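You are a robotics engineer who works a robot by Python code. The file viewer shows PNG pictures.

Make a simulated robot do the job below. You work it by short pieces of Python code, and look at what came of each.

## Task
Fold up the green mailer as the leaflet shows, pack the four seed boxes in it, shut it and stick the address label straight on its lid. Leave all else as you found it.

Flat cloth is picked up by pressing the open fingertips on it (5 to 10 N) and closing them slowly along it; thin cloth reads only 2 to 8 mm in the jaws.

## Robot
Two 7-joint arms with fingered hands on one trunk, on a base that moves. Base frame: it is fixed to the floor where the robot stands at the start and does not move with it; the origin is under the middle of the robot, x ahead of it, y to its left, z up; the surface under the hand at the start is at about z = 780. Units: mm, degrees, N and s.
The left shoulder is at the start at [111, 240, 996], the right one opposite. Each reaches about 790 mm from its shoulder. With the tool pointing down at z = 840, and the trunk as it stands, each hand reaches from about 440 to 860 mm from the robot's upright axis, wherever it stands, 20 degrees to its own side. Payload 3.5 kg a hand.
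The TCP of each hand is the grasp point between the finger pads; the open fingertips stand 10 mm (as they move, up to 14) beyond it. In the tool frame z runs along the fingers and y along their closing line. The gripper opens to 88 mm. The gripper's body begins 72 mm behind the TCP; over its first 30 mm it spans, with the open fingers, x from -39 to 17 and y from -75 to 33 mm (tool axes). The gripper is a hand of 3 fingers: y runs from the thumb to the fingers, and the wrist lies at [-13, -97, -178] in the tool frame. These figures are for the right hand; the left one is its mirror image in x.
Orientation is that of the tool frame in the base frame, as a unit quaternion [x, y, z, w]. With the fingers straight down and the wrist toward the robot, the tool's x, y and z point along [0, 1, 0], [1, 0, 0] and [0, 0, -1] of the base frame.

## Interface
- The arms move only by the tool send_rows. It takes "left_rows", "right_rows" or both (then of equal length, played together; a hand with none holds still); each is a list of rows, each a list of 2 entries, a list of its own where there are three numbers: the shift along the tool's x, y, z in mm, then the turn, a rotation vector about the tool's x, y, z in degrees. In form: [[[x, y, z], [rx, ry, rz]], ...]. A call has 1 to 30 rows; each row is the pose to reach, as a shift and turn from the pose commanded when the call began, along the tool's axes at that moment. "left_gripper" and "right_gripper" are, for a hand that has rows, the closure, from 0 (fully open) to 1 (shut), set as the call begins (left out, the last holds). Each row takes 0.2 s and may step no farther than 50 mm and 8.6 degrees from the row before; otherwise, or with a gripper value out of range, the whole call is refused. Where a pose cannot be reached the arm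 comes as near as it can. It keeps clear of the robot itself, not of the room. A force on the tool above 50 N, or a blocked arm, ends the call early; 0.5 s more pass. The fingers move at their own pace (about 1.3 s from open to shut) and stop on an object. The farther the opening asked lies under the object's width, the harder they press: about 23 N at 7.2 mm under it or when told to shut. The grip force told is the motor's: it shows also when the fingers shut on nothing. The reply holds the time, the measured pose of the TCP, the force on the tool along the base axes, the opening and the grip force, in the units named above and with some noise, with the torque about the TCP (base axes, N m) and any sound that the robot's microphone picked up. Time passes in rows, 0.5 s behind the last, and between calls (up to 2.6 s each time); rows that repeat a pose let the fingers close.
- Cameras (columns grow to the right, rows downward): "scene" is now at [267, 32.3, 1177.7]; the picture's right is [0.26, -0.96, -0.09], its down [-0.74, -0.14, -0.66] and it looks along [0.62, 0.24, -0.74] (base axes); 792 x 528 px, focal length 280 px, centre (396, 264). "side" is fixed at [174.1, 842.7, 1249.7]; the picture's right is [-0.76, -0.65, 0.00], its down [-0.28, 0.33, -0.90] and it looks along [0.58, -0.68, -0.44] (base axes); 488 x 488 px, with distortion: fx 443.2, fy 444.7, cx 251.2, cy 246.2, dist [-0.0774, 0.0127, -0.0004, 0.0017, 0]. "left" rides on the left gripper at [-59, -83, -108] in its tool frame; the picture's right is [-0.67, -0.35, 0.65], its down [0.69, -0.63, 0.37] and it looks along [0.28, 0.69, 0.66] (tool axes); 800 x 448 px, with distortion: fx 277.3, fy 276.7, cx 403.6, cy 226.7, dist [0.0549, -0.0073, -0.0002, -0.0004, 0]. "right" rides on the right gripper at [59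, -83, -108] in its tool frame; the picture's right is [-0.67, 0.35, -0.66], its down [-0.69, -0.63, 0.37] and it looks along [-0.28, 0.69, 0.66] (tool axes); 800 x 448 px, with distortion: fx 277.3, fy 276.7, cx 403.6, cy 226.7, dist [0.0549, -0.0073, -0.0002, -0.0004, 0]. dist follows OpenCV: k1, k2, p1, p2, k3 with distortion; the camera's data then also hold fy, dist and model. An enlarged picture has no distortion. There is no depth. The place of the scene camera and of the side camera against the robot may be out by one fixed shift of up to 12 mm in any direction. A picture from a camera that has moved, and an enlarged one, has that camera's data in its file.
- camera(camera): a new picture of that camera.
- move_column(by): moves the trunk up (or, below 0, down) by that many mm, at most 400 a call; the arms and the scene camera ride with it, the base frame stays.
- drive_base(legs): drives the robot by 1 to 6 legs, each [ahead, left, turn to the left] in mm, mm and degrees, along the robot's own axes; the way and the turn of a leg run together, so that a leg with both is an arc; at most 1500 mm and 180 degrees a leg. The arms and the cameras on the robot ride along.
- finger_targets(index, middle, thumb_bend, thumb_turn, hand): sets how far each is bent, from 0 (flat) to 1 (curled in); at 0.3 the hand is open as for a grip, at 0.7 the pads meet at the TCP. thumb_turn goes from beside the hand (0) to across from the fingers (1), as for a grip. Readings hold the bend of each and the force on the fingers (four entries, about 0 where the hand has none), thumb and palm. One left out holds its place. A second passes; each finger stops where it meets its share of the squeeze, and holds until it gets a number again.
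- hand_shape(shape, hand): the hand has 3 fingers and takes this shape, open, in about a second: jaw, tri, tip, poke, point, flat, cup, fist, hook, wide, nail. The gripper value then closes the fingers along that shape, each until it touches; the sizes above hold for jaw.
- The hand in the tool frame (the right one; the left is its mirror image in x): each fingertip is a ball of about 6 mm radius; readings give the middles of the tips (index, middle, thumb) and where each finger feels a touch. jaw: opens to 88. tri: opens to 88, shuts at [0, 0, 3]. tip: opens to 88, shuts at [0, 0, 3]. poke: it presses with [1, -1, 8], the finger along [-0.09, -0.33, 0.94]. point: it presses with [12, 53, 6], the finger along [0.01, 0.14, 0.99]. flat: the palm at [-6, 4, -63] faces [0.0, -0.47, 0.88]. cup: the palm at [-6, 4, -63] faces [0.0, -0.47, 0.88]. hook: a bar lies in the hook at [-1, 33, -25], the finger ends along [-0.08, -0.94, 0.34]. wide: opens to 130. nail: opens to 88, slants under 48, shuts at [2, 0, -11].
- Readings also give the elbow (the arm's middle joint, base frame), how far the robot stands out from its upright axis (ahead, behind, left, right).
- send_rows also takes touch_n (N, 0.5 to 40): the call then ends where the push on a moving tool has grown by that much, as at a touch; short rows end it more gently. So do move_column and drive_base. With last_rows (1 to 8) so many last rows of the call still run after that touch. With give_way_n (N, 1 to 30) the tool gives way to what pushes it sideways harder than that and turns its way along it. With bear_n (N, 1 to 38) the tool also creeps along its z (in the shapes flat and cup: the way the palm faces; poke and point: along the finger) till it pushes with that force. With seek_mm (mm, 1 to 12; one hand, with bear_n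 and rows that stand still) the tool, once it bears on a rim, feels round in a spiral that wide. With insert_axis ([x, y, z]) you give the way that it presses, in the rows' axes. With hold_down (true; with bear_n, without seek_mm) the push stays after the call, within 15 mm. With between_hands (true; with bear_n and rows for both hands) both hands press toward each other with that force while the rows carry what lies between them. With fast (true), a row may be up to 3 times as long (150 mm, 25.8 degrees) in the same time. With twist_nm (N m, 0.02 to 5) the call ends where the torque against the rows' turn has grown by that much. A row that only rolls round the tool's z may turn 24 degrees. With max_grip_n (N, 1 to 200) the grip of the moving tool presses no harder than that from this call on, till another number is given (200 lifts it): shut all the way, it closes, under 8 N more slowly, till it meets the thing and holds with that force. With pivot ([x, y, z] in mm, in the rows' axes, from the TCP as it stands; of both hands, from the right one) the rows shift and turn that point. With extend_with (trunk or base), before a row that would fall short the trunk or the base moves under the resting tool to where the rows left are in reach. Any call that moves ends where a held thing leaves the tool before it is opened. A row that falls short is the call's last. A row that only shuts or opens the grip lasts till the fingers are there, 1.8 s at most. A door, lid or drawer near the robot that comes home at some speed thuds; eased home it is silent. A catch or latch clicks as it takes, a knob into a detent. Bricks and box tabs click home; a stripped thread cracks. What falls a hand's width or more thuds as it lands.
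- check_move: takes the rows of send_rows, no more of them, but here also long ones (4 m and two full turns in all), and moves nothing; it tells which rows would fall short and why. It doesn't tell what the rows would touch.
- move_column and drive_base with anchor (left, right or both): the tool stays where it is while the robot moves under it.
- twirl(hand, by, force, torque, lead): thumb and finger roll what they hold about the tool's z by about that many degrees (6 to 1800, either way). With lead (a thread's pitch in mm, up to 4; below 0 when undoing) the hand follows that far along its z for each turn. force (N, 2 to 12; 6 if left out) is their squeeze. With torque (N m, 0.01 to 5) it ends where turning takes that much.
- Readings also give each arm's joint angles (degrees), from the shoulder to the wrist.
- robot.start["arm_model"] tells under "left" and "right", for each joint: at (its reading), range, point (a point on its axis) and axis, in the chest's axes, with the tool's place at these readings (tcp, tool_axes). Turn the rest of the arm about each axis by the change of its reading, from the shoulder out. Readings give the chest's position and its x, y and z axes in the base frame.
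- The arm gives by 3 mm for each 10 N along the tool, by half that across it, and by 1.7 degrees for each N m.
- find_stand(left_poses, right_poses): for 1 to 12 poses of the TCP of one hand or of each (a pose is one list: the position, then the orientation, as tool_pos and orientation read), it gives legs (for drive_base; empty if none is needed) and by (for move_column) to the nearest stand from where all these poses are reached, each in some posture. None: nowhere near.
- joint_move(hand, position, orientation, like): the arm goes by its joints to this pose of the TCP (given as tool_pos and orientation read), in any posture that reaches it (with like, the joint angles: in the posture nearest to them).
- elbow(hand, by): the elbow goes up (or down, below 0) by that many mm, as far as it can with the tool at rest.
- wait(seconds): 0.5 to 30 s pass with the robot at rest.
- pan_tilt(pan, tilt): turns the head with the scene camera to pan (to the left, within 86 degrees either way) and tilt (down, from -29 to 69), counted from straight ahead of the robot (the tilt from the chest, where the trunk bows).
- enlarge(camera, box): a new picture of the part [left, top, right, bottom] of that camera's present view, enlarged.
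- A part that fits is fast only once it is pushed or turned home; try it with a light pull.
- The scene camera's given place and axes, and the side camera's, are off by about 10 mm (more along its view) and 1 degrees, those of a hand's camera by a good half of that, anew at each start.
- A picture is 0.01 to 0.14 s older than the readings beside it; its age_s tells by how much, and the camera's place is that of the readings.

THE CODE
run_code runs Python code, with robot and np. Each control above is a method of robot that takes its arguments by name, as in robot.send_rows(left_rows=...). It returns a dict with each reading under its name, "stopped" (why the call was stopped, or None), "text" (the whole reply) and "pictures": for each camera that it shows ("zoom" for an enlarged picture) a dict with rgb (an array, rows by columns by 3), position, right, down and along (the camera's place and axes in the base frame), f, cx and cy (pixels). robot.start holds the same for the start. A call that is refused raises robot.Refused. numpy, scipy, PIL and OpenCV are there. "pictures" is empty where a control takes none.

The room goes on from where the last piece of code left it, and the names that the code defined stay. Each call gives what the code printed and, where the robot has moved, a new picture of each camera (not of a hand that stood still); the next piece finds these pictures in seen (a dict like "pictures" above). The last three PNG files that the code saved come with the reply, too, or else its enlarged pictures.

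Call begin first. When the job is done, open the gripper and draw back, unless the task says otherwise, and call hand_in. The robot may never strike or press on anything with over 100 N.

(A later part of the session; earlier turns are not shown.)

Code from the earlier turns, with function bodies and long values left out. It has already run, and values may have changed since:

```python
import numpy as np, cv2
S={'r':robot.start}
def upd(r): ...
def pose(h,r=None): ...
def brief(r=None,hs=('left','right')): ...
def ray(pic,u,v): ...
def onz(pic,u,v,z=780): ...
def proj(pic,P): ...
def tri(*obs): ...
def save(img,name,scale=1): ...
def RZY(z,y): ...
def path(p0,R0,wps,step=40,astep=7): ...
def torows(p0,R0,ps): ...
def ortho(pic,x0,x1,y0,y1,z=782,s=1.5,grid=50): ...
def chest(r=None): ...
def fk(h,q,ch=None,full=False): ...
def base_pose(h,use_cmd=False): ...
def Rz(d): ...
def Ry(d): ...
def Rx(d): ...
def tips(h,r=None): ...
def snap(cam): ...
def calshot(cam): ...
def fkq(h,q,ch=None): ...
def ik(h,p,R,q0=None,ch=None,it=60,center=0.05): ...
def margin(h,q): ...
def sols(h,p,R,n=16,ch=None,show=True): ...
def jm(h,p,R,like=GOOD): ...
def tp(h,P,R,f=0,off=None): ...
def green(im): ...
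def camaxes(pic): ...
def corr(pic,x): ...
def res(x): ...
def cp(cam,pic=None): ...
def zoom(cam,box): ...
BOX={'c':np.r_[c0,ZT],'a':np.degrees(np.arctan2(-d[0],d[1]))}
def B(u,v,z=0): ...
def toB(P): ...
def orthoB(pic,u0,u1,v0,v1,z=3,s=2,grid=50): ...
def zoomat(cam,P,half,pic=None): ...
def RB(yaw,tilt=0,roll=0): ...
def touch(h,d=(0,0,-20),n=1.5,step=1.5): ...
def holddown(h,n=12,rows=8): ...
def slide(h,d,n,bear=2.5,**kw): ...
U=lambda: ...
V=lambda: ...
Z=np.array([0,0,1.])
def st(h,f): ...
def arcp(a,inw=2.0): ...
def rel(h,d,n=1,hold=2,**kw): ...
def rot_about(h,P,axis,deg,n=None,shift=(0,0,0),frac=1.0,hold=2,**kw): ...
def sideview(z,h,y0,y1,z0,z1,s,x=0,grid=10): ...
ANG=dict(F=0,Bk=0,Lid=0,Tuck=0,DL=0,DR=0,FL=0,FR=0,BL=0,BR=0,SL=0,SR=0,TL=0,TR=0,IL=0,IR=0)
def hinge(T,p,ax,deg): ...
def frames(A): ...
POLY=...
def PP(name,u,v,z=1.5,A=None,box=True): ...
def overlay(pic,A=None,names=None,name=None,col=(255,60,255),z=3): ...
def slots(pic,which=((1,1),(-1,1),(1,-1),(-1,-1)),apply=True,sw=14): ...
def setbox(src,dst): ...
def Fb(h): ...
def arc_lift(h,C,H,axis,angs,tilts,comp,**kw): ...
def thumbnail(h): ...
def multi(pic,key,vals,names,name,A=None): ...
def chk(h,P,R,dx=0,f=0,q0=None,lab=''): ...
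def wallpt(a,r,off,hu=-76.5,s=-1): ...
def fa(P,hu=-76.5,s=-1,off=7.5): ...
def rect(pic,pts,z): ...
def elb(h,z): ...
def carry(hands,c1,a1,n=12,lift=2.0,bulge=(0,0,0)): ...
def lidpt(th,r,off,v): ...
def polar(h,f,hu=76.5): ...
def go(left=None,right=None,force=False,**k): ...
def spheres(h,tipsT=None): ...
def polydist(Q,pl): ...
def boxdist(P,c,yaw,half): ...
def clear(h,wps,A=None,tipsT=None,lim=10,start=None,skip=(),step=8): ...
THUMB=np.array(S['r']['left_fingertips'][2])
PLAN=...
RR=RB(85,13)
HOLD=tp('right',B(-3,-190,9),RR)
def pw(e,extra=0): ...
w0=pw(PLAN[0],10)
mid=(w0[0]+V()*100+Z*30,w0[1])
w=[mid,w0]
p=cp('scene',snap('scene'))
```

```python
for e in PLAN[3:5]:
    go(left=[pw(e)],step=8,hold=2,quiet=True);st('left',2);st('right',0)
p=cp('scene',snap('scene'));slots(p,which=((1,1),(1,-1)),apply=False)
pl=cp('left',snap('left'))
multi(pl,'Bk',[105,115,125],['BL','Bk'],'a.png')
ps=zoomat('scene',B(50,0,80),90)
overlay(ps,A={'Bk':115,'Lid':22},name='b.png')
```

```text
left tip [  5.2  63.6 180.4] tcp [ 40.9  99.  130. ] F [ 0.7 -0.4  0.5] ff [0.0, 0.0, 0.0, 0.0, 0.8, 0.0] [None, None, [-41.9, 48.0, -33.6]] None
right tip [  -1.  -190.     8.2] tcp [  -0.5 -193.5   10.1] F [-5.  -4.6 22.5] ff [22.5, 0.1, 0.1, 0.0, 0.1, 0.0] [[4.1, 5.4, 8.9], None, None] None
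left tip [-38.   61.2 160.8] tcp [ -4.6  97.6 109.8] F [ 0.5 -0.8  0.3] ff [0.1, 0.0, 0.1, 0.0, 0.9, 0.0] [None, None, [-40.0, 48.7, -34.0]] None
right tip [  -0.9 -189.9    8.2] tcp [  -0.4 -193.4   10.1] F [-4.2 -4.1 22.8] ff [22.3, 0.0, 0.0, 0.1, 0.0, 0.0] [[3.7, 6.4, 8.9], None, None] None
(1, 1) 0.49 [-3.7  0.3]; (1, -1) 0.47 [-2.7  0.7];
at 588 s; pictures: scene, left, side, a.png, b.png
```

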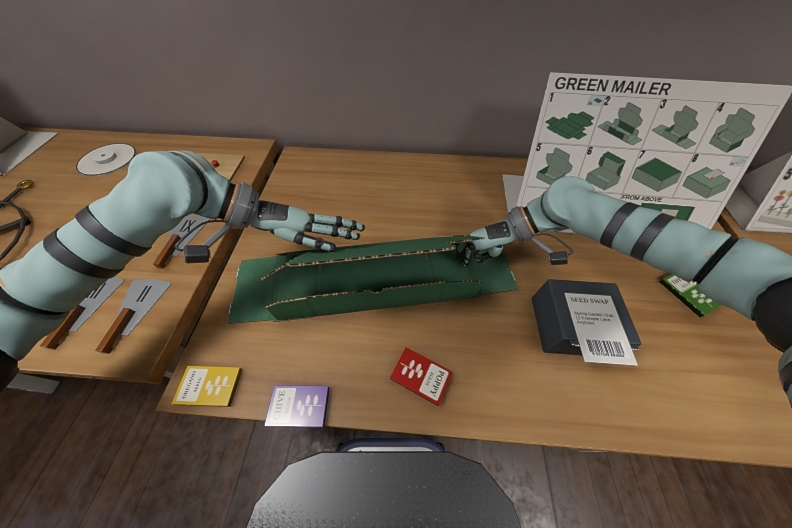

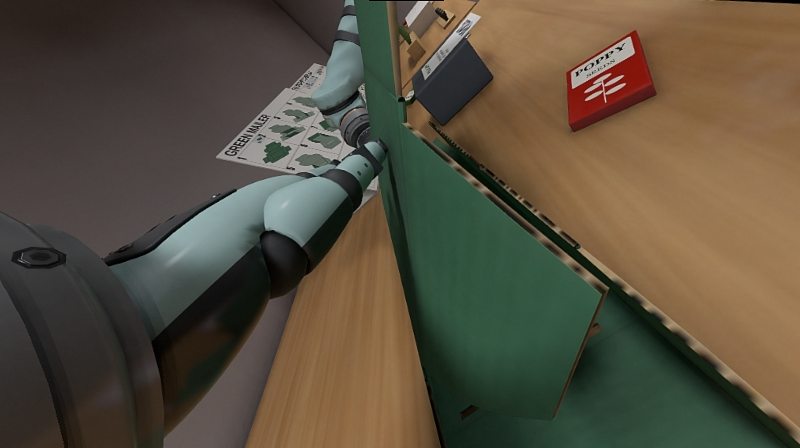

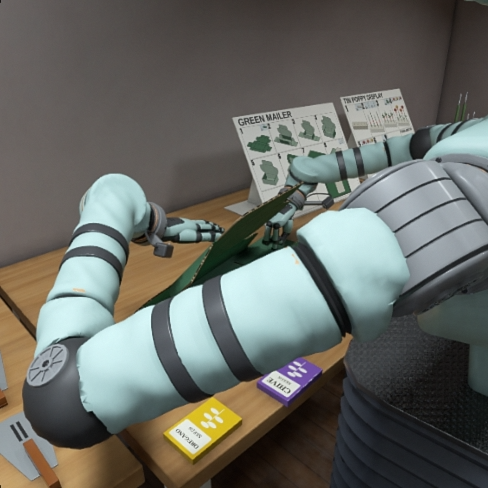

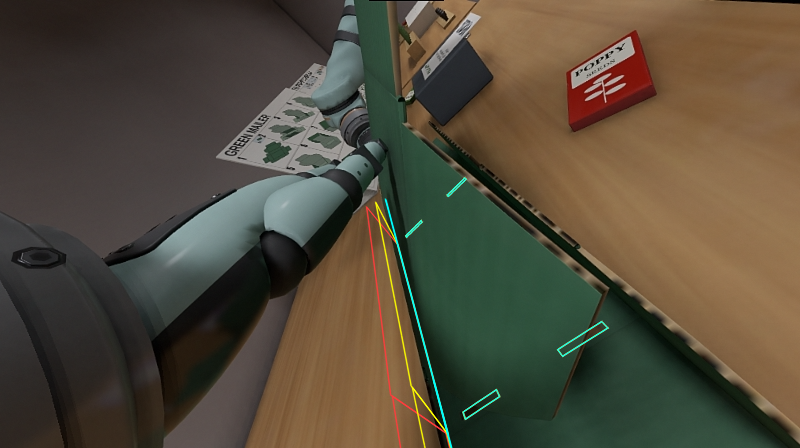

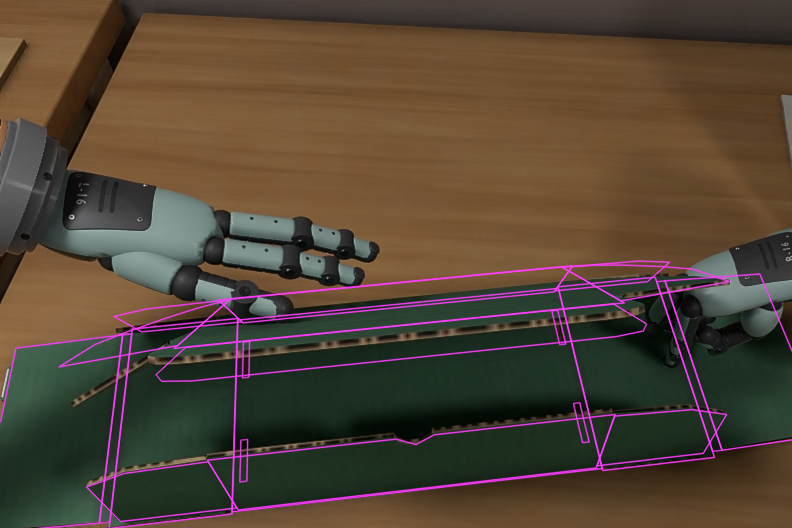

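```python
go(left=[pw((131,12,275,61,-90,7))],step=5,hold=2,quiet=True);st('left',2);st('right',0)
pl=cp('left',snap('left'))
multi(pl,'Bk',[125,131,137],['BL','Bk'],'a.png')
pr=cp('right',snap('right'))
multi(pr,'Bk',[125,131,137],['BR','Bk'],'b.png')
```

```text
left tip [-66.   59.7 139.8] tcp [-34.1  96.6  89.8] F [-0.3 -0.7  0.1] ff [0.1, 0.1, 0.0, 0.0, 0.8, 0.1] [None, None, [-37.3, 50.4, -32.4]] None
right tip [  -0.9 -189.9    8.2] tcp [  -0.4 -193.4   10.1] F [-4.3 -4.4 22.1] ff [22.3, 0.1, 0.1, 0.1, 0.0, 0.0] [[3.6, 6.2, 9.7], None, None] None
at 590 s; pictures: scene, left, side, a.png, b.png
```

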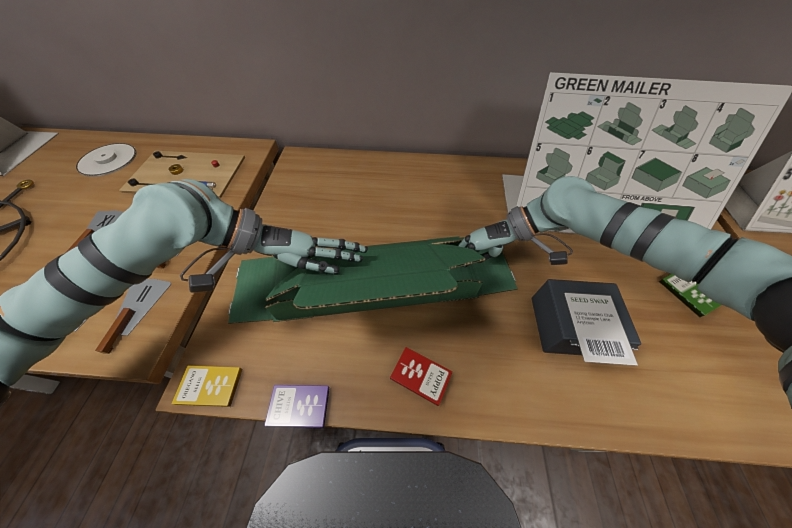

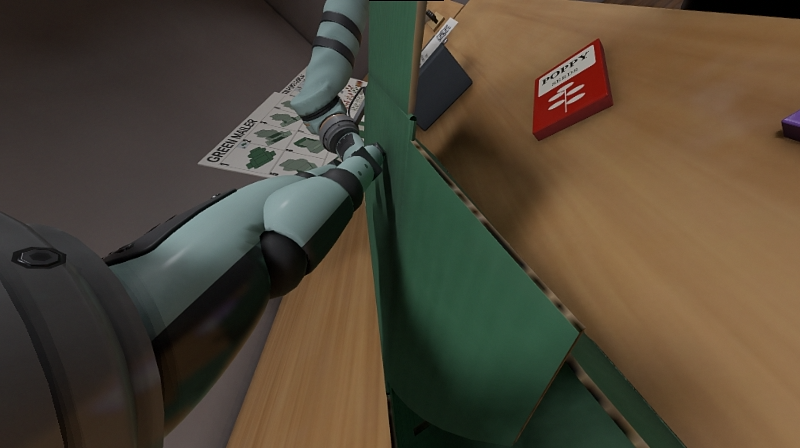

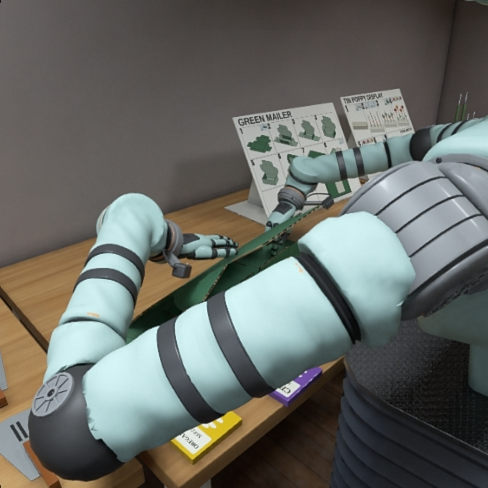

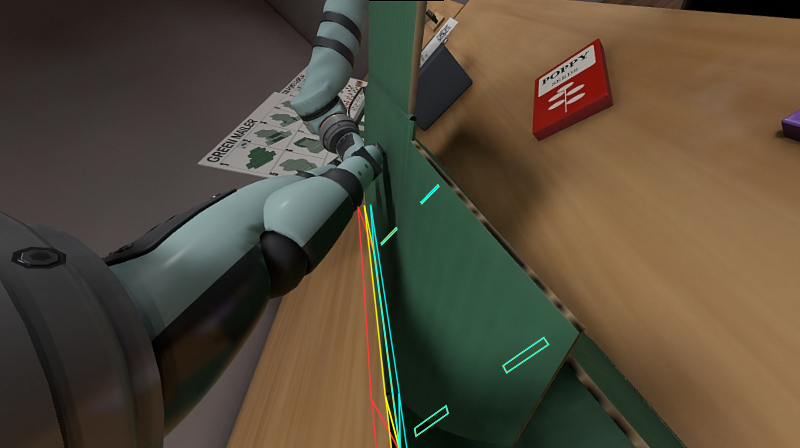

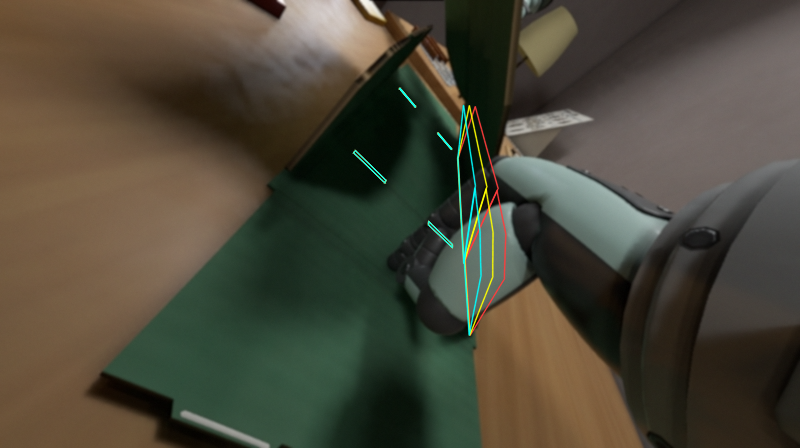

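```python
go(left=[pw((120,10,275,61,-90,7)),pw((108,7,270,65,-90,7)),pw((96,4,260,75,-88,7)),pw((86,2,255,85,-86,9)),pw((82,2,250,95,-84,14))],step=10,hold=2,quiet=True);st('left',2);st('right',0)
pl=cp('left',snap('left'))
multi(pl,'Bk',[84,90,96],['BL','Bk'],'a.png')
p=cp('scene',snap('scene'));slots(p,which=((1,1),(1,-1)),apply=False)
ps=zoomat('scene',B(50,0,110),130)
overlay(ps,A={'Bk':90,'Lid':3,'DL':25},name='b.png')
```

```text
left tip [113.1  93.  170.4] tcp [143.3 132.3 119.4] F [ 0.4 -0.3 -0.5] ff [0.0, 0.1, 0.0, 0.1, 0.1, 0.1] None None
right tip [  -0.8 -189.9    8.1] tcp [  -0.3 -193.4   10. ] F [-4.9 -4.2 22. ] ff [22.0, 0.0, 0.0, 0.0, 0.0, 0.0] [[2.5, 6.4, 8.8], None, None] None
(1, 1) 0.91 [0.3 0. ]; (1, -1) 0.89 [0.7 0.7];
at 595 s; pictures: scene, left, side, a.png, b.png
```

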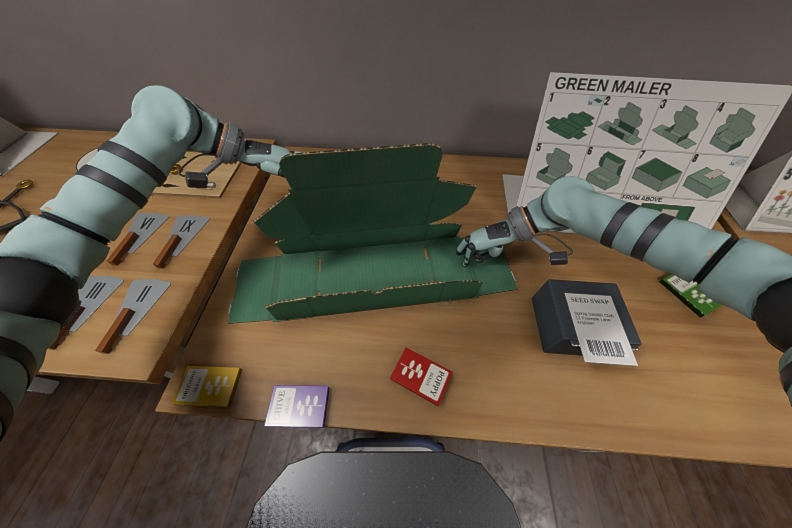

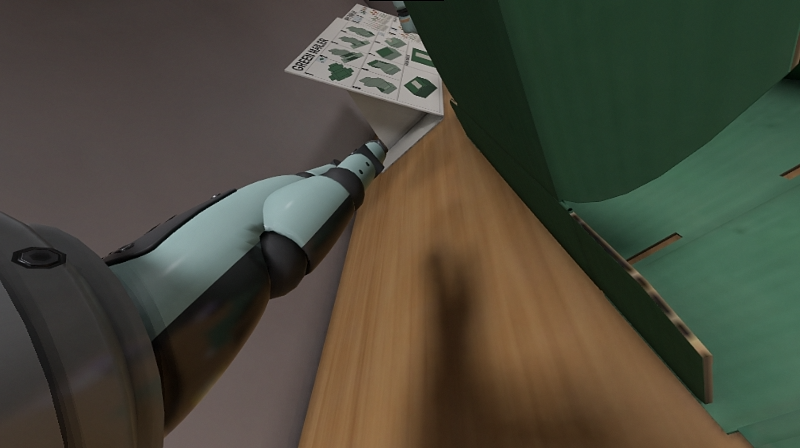

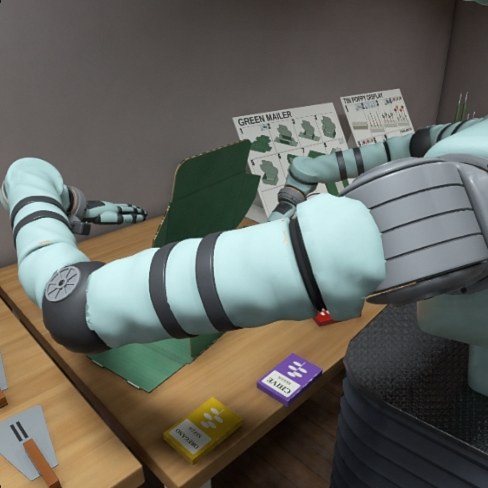

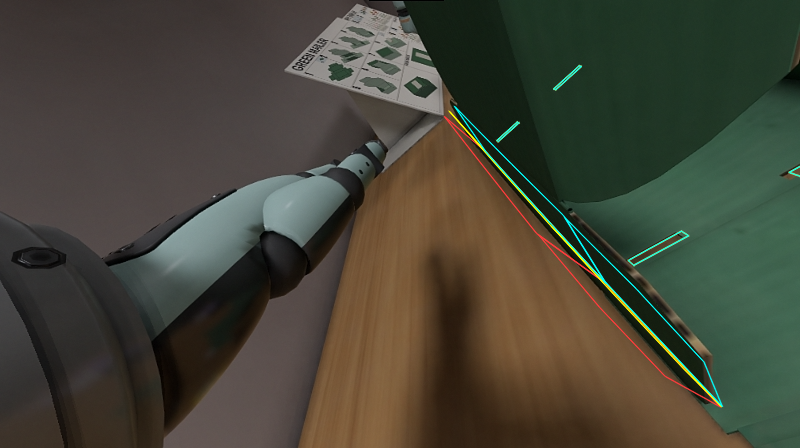

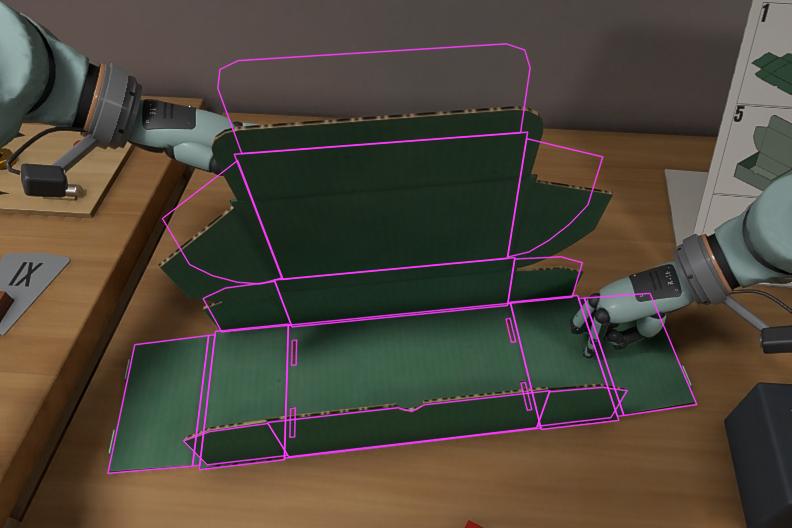

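```python
ANG.update(Bk=98,Lid=8,DL=25)
p0,R0=pose('left')
w=[(p0+V()*90+U()*10,R0),(B(60,330,170),RB(-90,14))]
clear('left',w)
go(left=w,step=25)
pl=cp('left',snap('left'));overlay(pl,name='a.png')
ps=zoomat('scene',B(50,0,110),130);overlay(ps,name='b.png')
pr=cp('right',snap('right'));overlay(pr,name='c.png')
```

```text
clear left ok
t 597.9 stopped: None
  left p [709.4, 647.2, 948.3] z [0.03, -0.24, -0.97] y [0.11, -0.96, 0.24] F [0.4, 0.1, -0.2] gap 0.0 g 0.1 ff [0.1, 0.0, 0.0, 0.1, 0.1, 0.1]
    left off target [ 0.8  2.5 -0.7] 0.3 deg; joints [46.3, 71.2, -17.7, 75.1, 156.2, -106.8, -39.1]
at 598 s; pictures: scene, left, side, a.png, b.png, c.png
```

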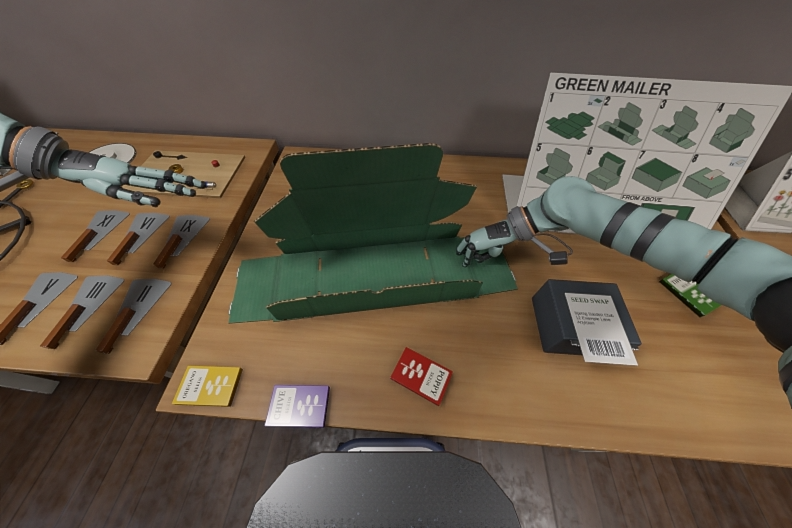

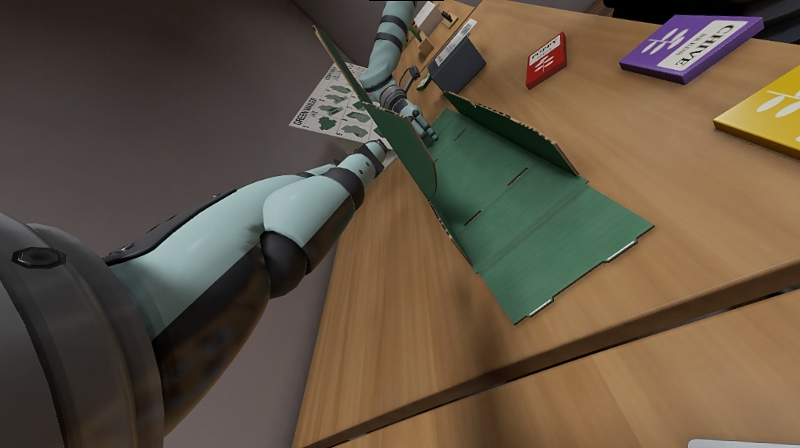

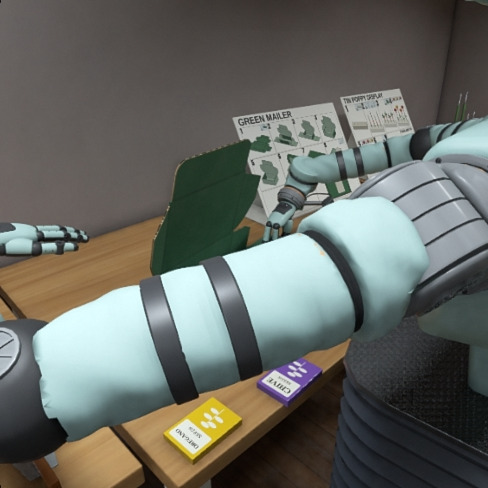

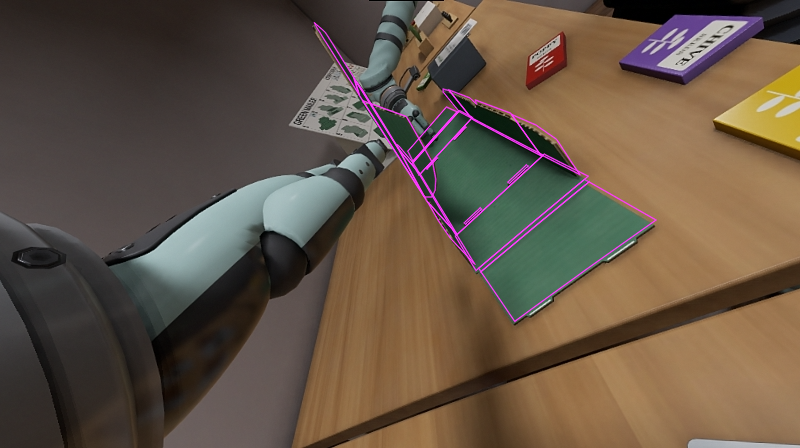

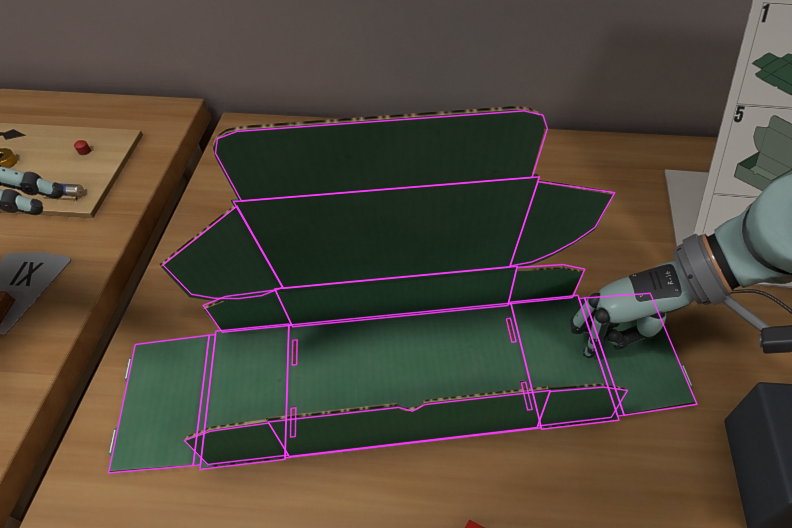

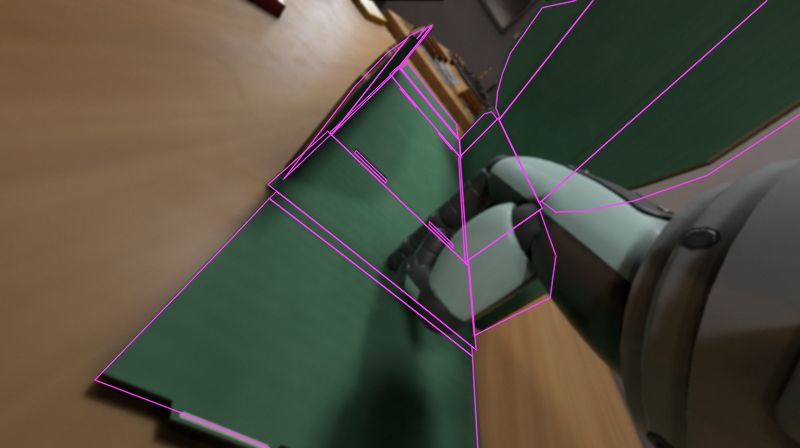

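```python
upd(robot.hand_shape(shape='jaw',hand='left'))
go(left=[(None,None)],left_gripper=0.42,hold=4,quiet=True)
print(S['r']['left_fingertips'])
def signed(h,p,R,A,names,pref):
    nm,C,Rr_=spheres(h);T=frames({**ANG,**A});Pb=toB(p+R.apply(C));out=[]
    for k in names:
        Ti=np.linalg.inv(T[k]);Q=Pb@Ti[:3,:3].T+Ti[:3,3]
        for i,n in enumerate(nm):
            if n.startswith(pref) and cv2.pointPolygonTest(np.array(POLY[k],np.float32),(float(Q[i,0]),float(Q[i,1])),True)>-1:
                out.append((Q[i,2],Rr_[i],n,k,np.round(Q[i,:2])))
    return out
def fork(A,tilt=22,pen=0,uu=250,vv=164,show=True):
    P=B(*PP('DL',uu,vv,9.5,{**ANG,**A}))
    for yaw in np.arange(-20,-135,-1.):
        p,R=tp('left',P,RB(yaw,tilt),2)
        o=signed('left',p,R,A,('Lid','DL','Tuck'),('idx','mid'))
        if o:
            m=max(o,key=lambda e:e[0]+e[1])
            if m[0]+m[1]>pen:
                if show: print(A,'yaw',yaw,m[2:], 'tcp',toB(p))
                return p,R
for A in [dict(Bk=98,Lid=8,DL=25),dict(Bk=90,Lid=3,DL=10),dict(Bk=88,Lid=0,DL=-10),dict(Bk=88,Lid=0,DL=-25)]:
    w=fork(A);clear('left',[w],A=A,start=w,lim=8);chk('left',B(*PP('DL',250,164,9.5,{**ANG,**A})),w[1],f=2)
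```

```text
[[-5.3, 30.8, 2.3], [9.4, 30.8, 2.8], [-0.1, -31.4, 3.2]]
{'Bk': 98, 'Lid': 8, 'DL': 25} yaw -51.0 ('idx3', 'Lid', array([264., 108.])) tcp [ 27.9 133.9 176.9]
  clear left {'Lid': (-0.1, 'idx3', '1/1'), 'Tuck': (4.1, 'idx1', '1/1'), 'DL': (-0.0, 'th3', '1/1')}
 [ 43.  69. -27. 124.  79. -52.  30.] err 0 mg 20 elb [ 414.  779. 1028.] wr [ 597.  564. 1085.] cam [ 575.  485. 1025.]
{'Bk': 90, 'Lid': 3, 'DL': 10} yaw -59.0 ('idx2', 'DL', array([294., 111.])) tcp [ 68.7 137.9 188.7]
  clear left {'Lid': (-1.6, 'idx1', '1/1'), 'Tuck': (2.0, 'idx1', '1/1'), 'DL': (-0.7, 'idx2', '1/1')}
 [ 49.  65. -27. 109. 100. -55.   5.] err 0 mg 35 elb [ 439.  762. 1025.] wr [ 654.  586. 1096.] cam [ 622.  511. 1037.]
{'Bk': 88, 'Lid': 0, 'DL': -10} yaw -74.0 ('idx2', 'DL', array([296., 112.])) tcp [ 91.8 137.8 189.6]
  clear left {'Lid': (-0.9, 'idx2', '1/1'), 'Tuck': (1.8, 'idx1', '1/1'), 'DL': (-0.0, 'idx2', '1/1')}
 [ 52.  52. -17.  92. 119. -78. -14.] err 0 mg 45 elb [472. 717. 988.] wr [ 714.  607. 1097.] cam [ 663.  543. 1038.]
{'Bk': 88, 'Lid': 0, 'DL': -25} yaw -88.0 ('idx2', 'Lid', array([301., 109.])) tcp [ 99.2 134.4 189.1]
  clear left {'Lid': (-0.2, 'idx1', '1/1'), 'Tuck': (1.1, 'idx1', '1/1'), 'DL': (-0.0, 'th3', '1/1')}
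 [  57.   43.  -12.   78.  130. -100.  -22.] err 0 mg 34 elb [503. 676. 983.] wr [ 759.  612. 1097.] cam [ 695.  562. 1037.]
at 601 s; pictures: scene, left, side
```

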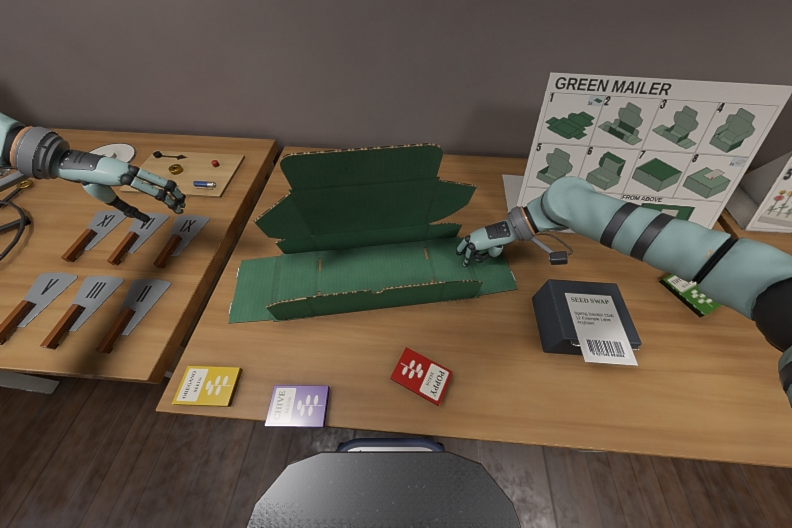

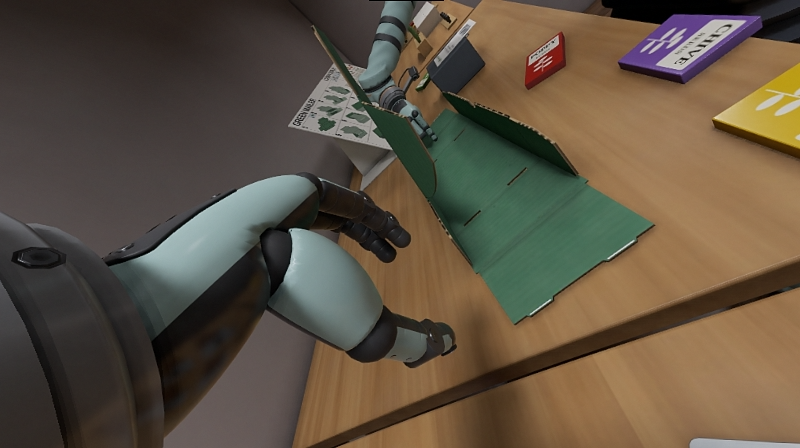

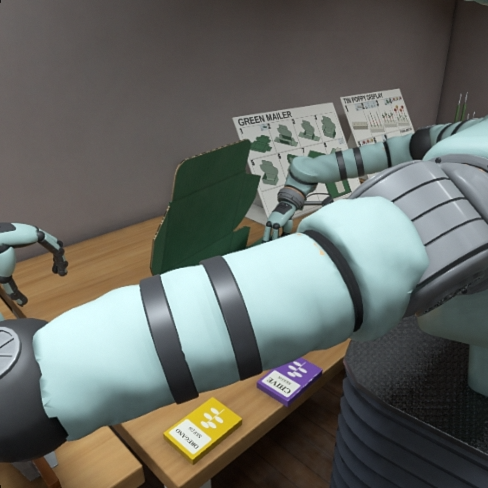

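```python
Rf=RB(-36,20);c=B(27,137,178);up=Rz(BOX['a']).apply([-0.28,0,0.96])
w=[(B(20,260,270),RB(-55,20)),(c+up*75+V()*18,Rf),(c+up*30+V()*6,Rf,10),(c,Rf,6)]
clear('left',w,lim=12)
go(left=w,step=25,check=True)
```

```text
clear left {'Lid': (6.4, 'idx3', '41/41'), 'DL': (4.0, 'th3', '38/41'), 'Tuck': (11.2, 'idx1', '41/41')}
every row is in reach
at 601 s; pictures: scene, side
```

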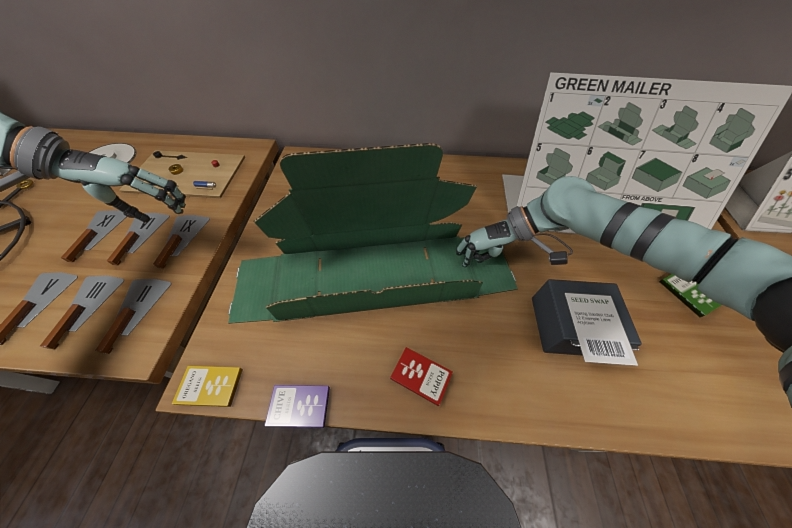

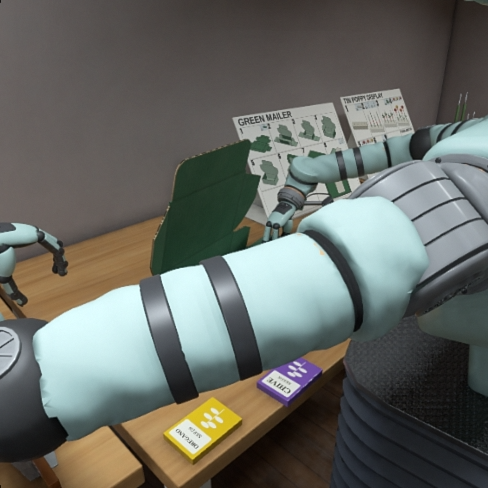

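```python
go(left=w[:2],step=25,quiet=True)
go(left=[(c+up*30+V()*3,Rf,10),(c,Rf,6)],touch_n=3)
st('left',2)
pl=cp('left',snap('left'));overlay(pl,name='a.png',names=['DL','Lid','BL'])
ps=zoomat('scene',B(50,120,170),60);overlay(ps,name='b.png',names=['DL','Lid','BL'])
```

```text
t 607.0 stopped: None
  left p [697.0, 450.7, 956.8] z [0.3, -0.17, -0.94] y [0.82, -0.46, 0.35] F [-0.5, -0.2, 0.2] gap 50.8 g 0.0 ff [0.0, 0.1, 0.0, 0.1, 0.0, 0.0]
    left off target [-2.4  1.6 -0.2] 0.2 deg; joints [49.4, 72.8, -34.6, 131.5, 62.8, -63.1, 63.2]
left tip [  1.9 155.5 164. ] tcp [ 24.8 138.8 177.8] F [-0.5 -0.1  0.2] ff [0.0, 0.1, 0.0, 0.1, 0.0, 0.0] None None
at 607 s; pictures: scene, left, side, a.png, b.png
```

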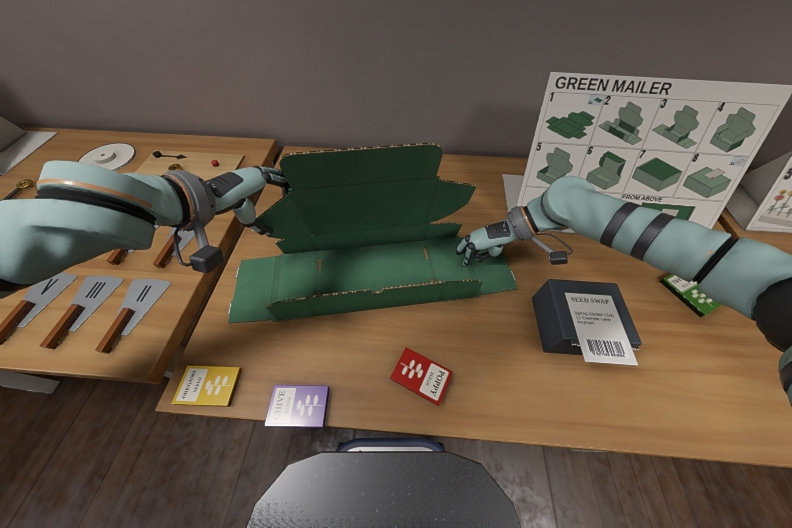

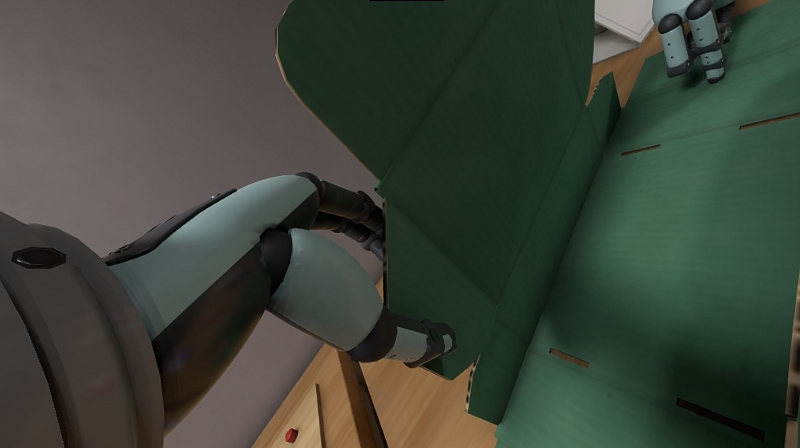

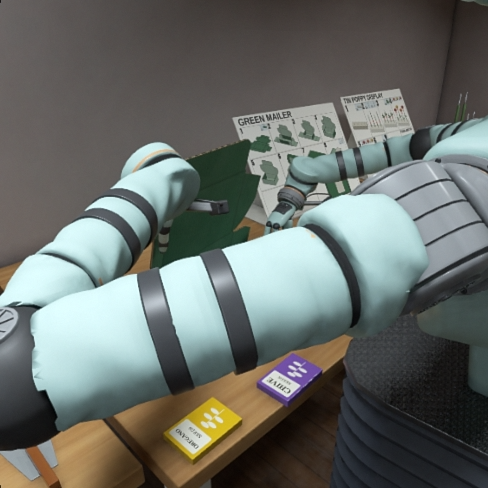

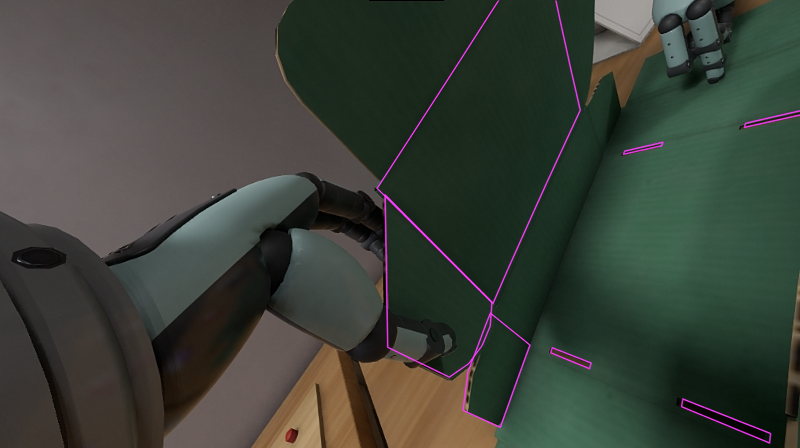

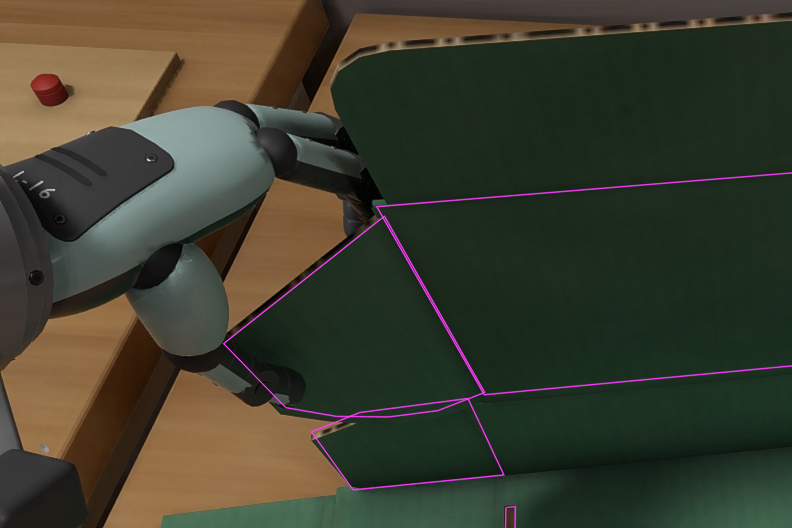

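```python
for A,pen in [(dict(Bk=97,Lid=7,DL=24),0),(dict(Bk=92,Lid=4,DL=10),2),(dict(Bk=88,Lid=1,DL=-8),4),(dict(Bk=86,Lid=0,DL=-20),5)]:
    go(left=[fork(A,pen=pen,vv=163)],step=6,astep=4,hold=2,quiet=True);st('left',2)
st('right',0)
pl=cp('left',snap('left'));multi(pl,'DL',[-10,-20,-30],['DL','Lid','BL'],'a.png',A=A)
ps=zoomat('scene',B(70,0,130),130);overlay(ps,A=A,name='b.png')
```

```text
{'Bk': 97, 'Lid': 7, 'DL': 24} yaw -52.0 ('idx3', 'Lid', array([266., 107.])) tcp [ 33.  133.2 179.3]
left tip [ 16.  154.7 165.6] tcp [ 33.2 132.8 180.4] F [ 0.3  0.2 -0.4] ff [0.2, 0.0, 0.0, 0.0, 0.1, 0.0] None None
{'Bk': 92, 'Lid': 4, 'DL': 10} yaw -62.0 ('idx2', 'Lid', array([299., 111.])) tcp [ 59.9 136.2 187.4]
left tip [ 46.1 161.2 173.2] tcp [ 59.8 135.  186.9] F [-0.5 -0.5 -1.4] ff [0.6, 0.1, 0.0, 0.0, 0.9, 0.1] [[-14.1, 36.8, -29.9], None, [5.4, -30.4, 1.5]] None
{'Bk': 88, 'Lid': 1, 'DL': -8} yaw -77.0 ('idx2', 'Lid', array([300., 109.])) tcp [ 86.7 134.8 188.8]
left tip [ 81.4 164.2 174.7] tcp [ 87.9 135.5 188.6] F [-1.2  1.  -0.4] ff [0.7, 0.0, 0.1, 0.0, 0.9, 0.1] [[-14.5, 38.4, -28.5], None, [5.1, -30.4, 2.7]] None
{'Bk': 86, 'Lid': 0, 'DL': -20} yaw -86.0 ('idx2', 'Lid', array([299., 108.])) tcp [101.  133.1 187.7]
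left tip [ 96.5 157.4 174.9] tcp [100.6 132.5 187.7] F [ 0.7  0.3 -0.5] ff [1.2, 0.0, 0.1, 0.1, 1.4, 0.0] [[-12.6, 35.8, -29.6], None, [2.9, -25.2, 3.5]] None
right tip [  -0.6 -188.5    8.9] tcp [  -0.  -192.    10.7] F [-3.2 -2.7 21.4] ff [21.5, 0.0, 0.0, 0.1, 0.1, 0.1] [[3.1, 7.4, 9.4], None, None] None
at 614 s; pictures: scene, left, side, a.png, b.png
```

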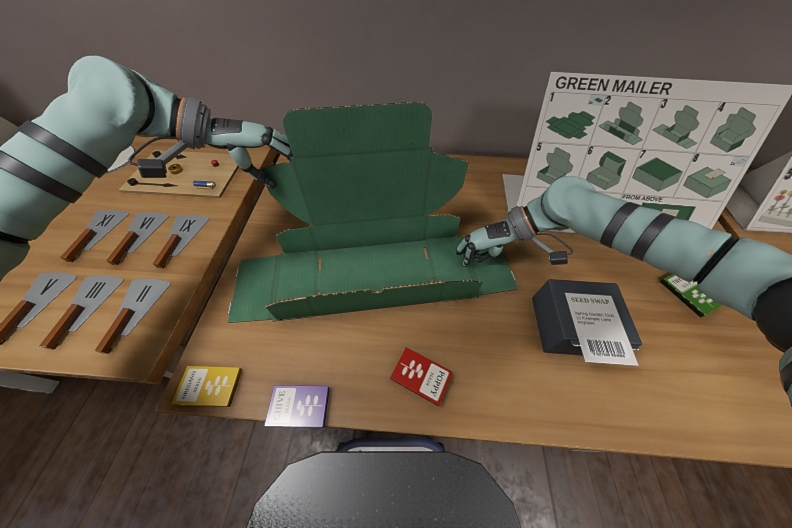

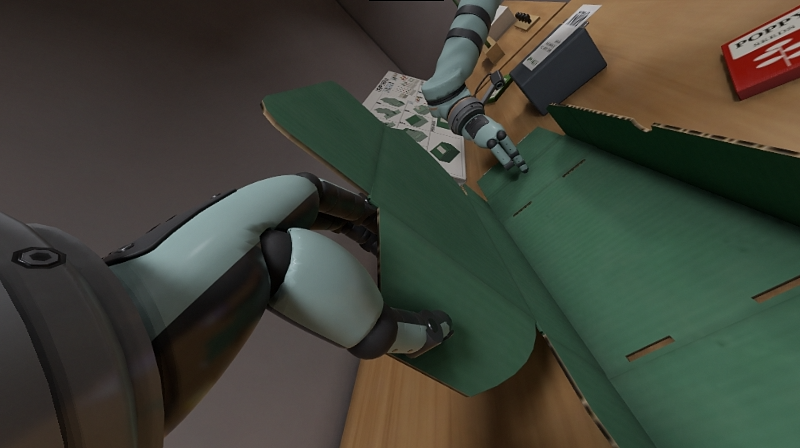

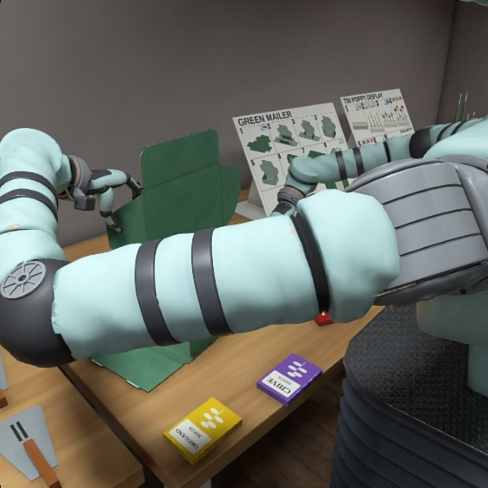

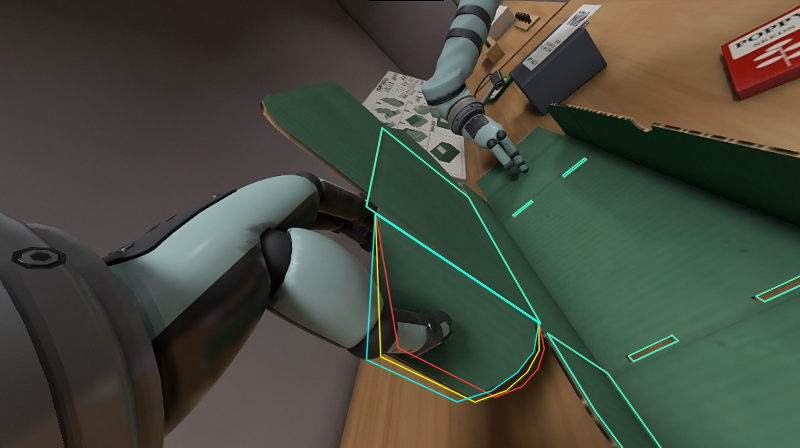

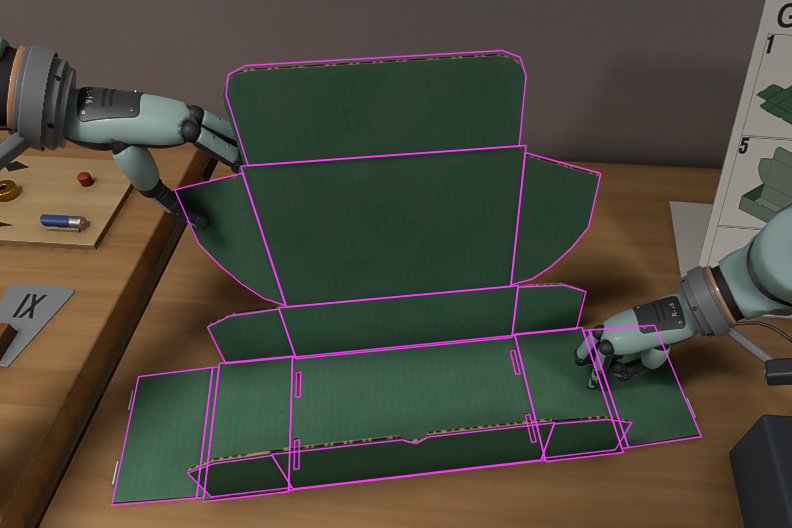

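```python
for A,pen in [(dict(Bk=80,Lid=-3,DL=-12),0),(dict(Bk=72,Lid=-8,DL=-10),-3)]:
    go(left=[fork(A,pen=pen,vv=160,uu=245)],step=6,astep=4,hold=2,quiet=True);st('left',2)
pl=cp('left',snap('left'));multi(pl,'Bk',[66,72,78],['Bk','BL'],'a.png',A=A)
ps=zoomat('scene',B(70,0,130),130);overlay(ps,A=A,name='b.png')
```

```text
{'Bk': 80, 'Lid': -3, 'DL': -12} yaw -67.0 ('idx2', 'DL', array([295., 115.])) tcp [124.9 138.4 178.8]
left tip [112.4 164.1 165.2] tcp [123.7 138.5 178.7] F [-0.8  0.4 -0.6] ff [0.3, 0.1, 0.0, 0.0, 0.6, 0.0] [None, None, [3.7, -28.1, 5.2]] None
{'Bk': 72, 'Lid': -8, 'DL': -10} yaw -52.0 ('idx2', 'DL', array([293., 116.])) tcp [159.  139.  170.1]
left tip [140.9 161.6 154.6] tcp [159.6 138.2 169.5] F [-0.9  0.   0.6] ff [0.0, 0.0, 0.0, 0.0, 0.4, 0.0] [None, None, [4.0, -28.9, 5.7]] None
at 618 s; pictures: scene, left, side, a.png, b.png
```

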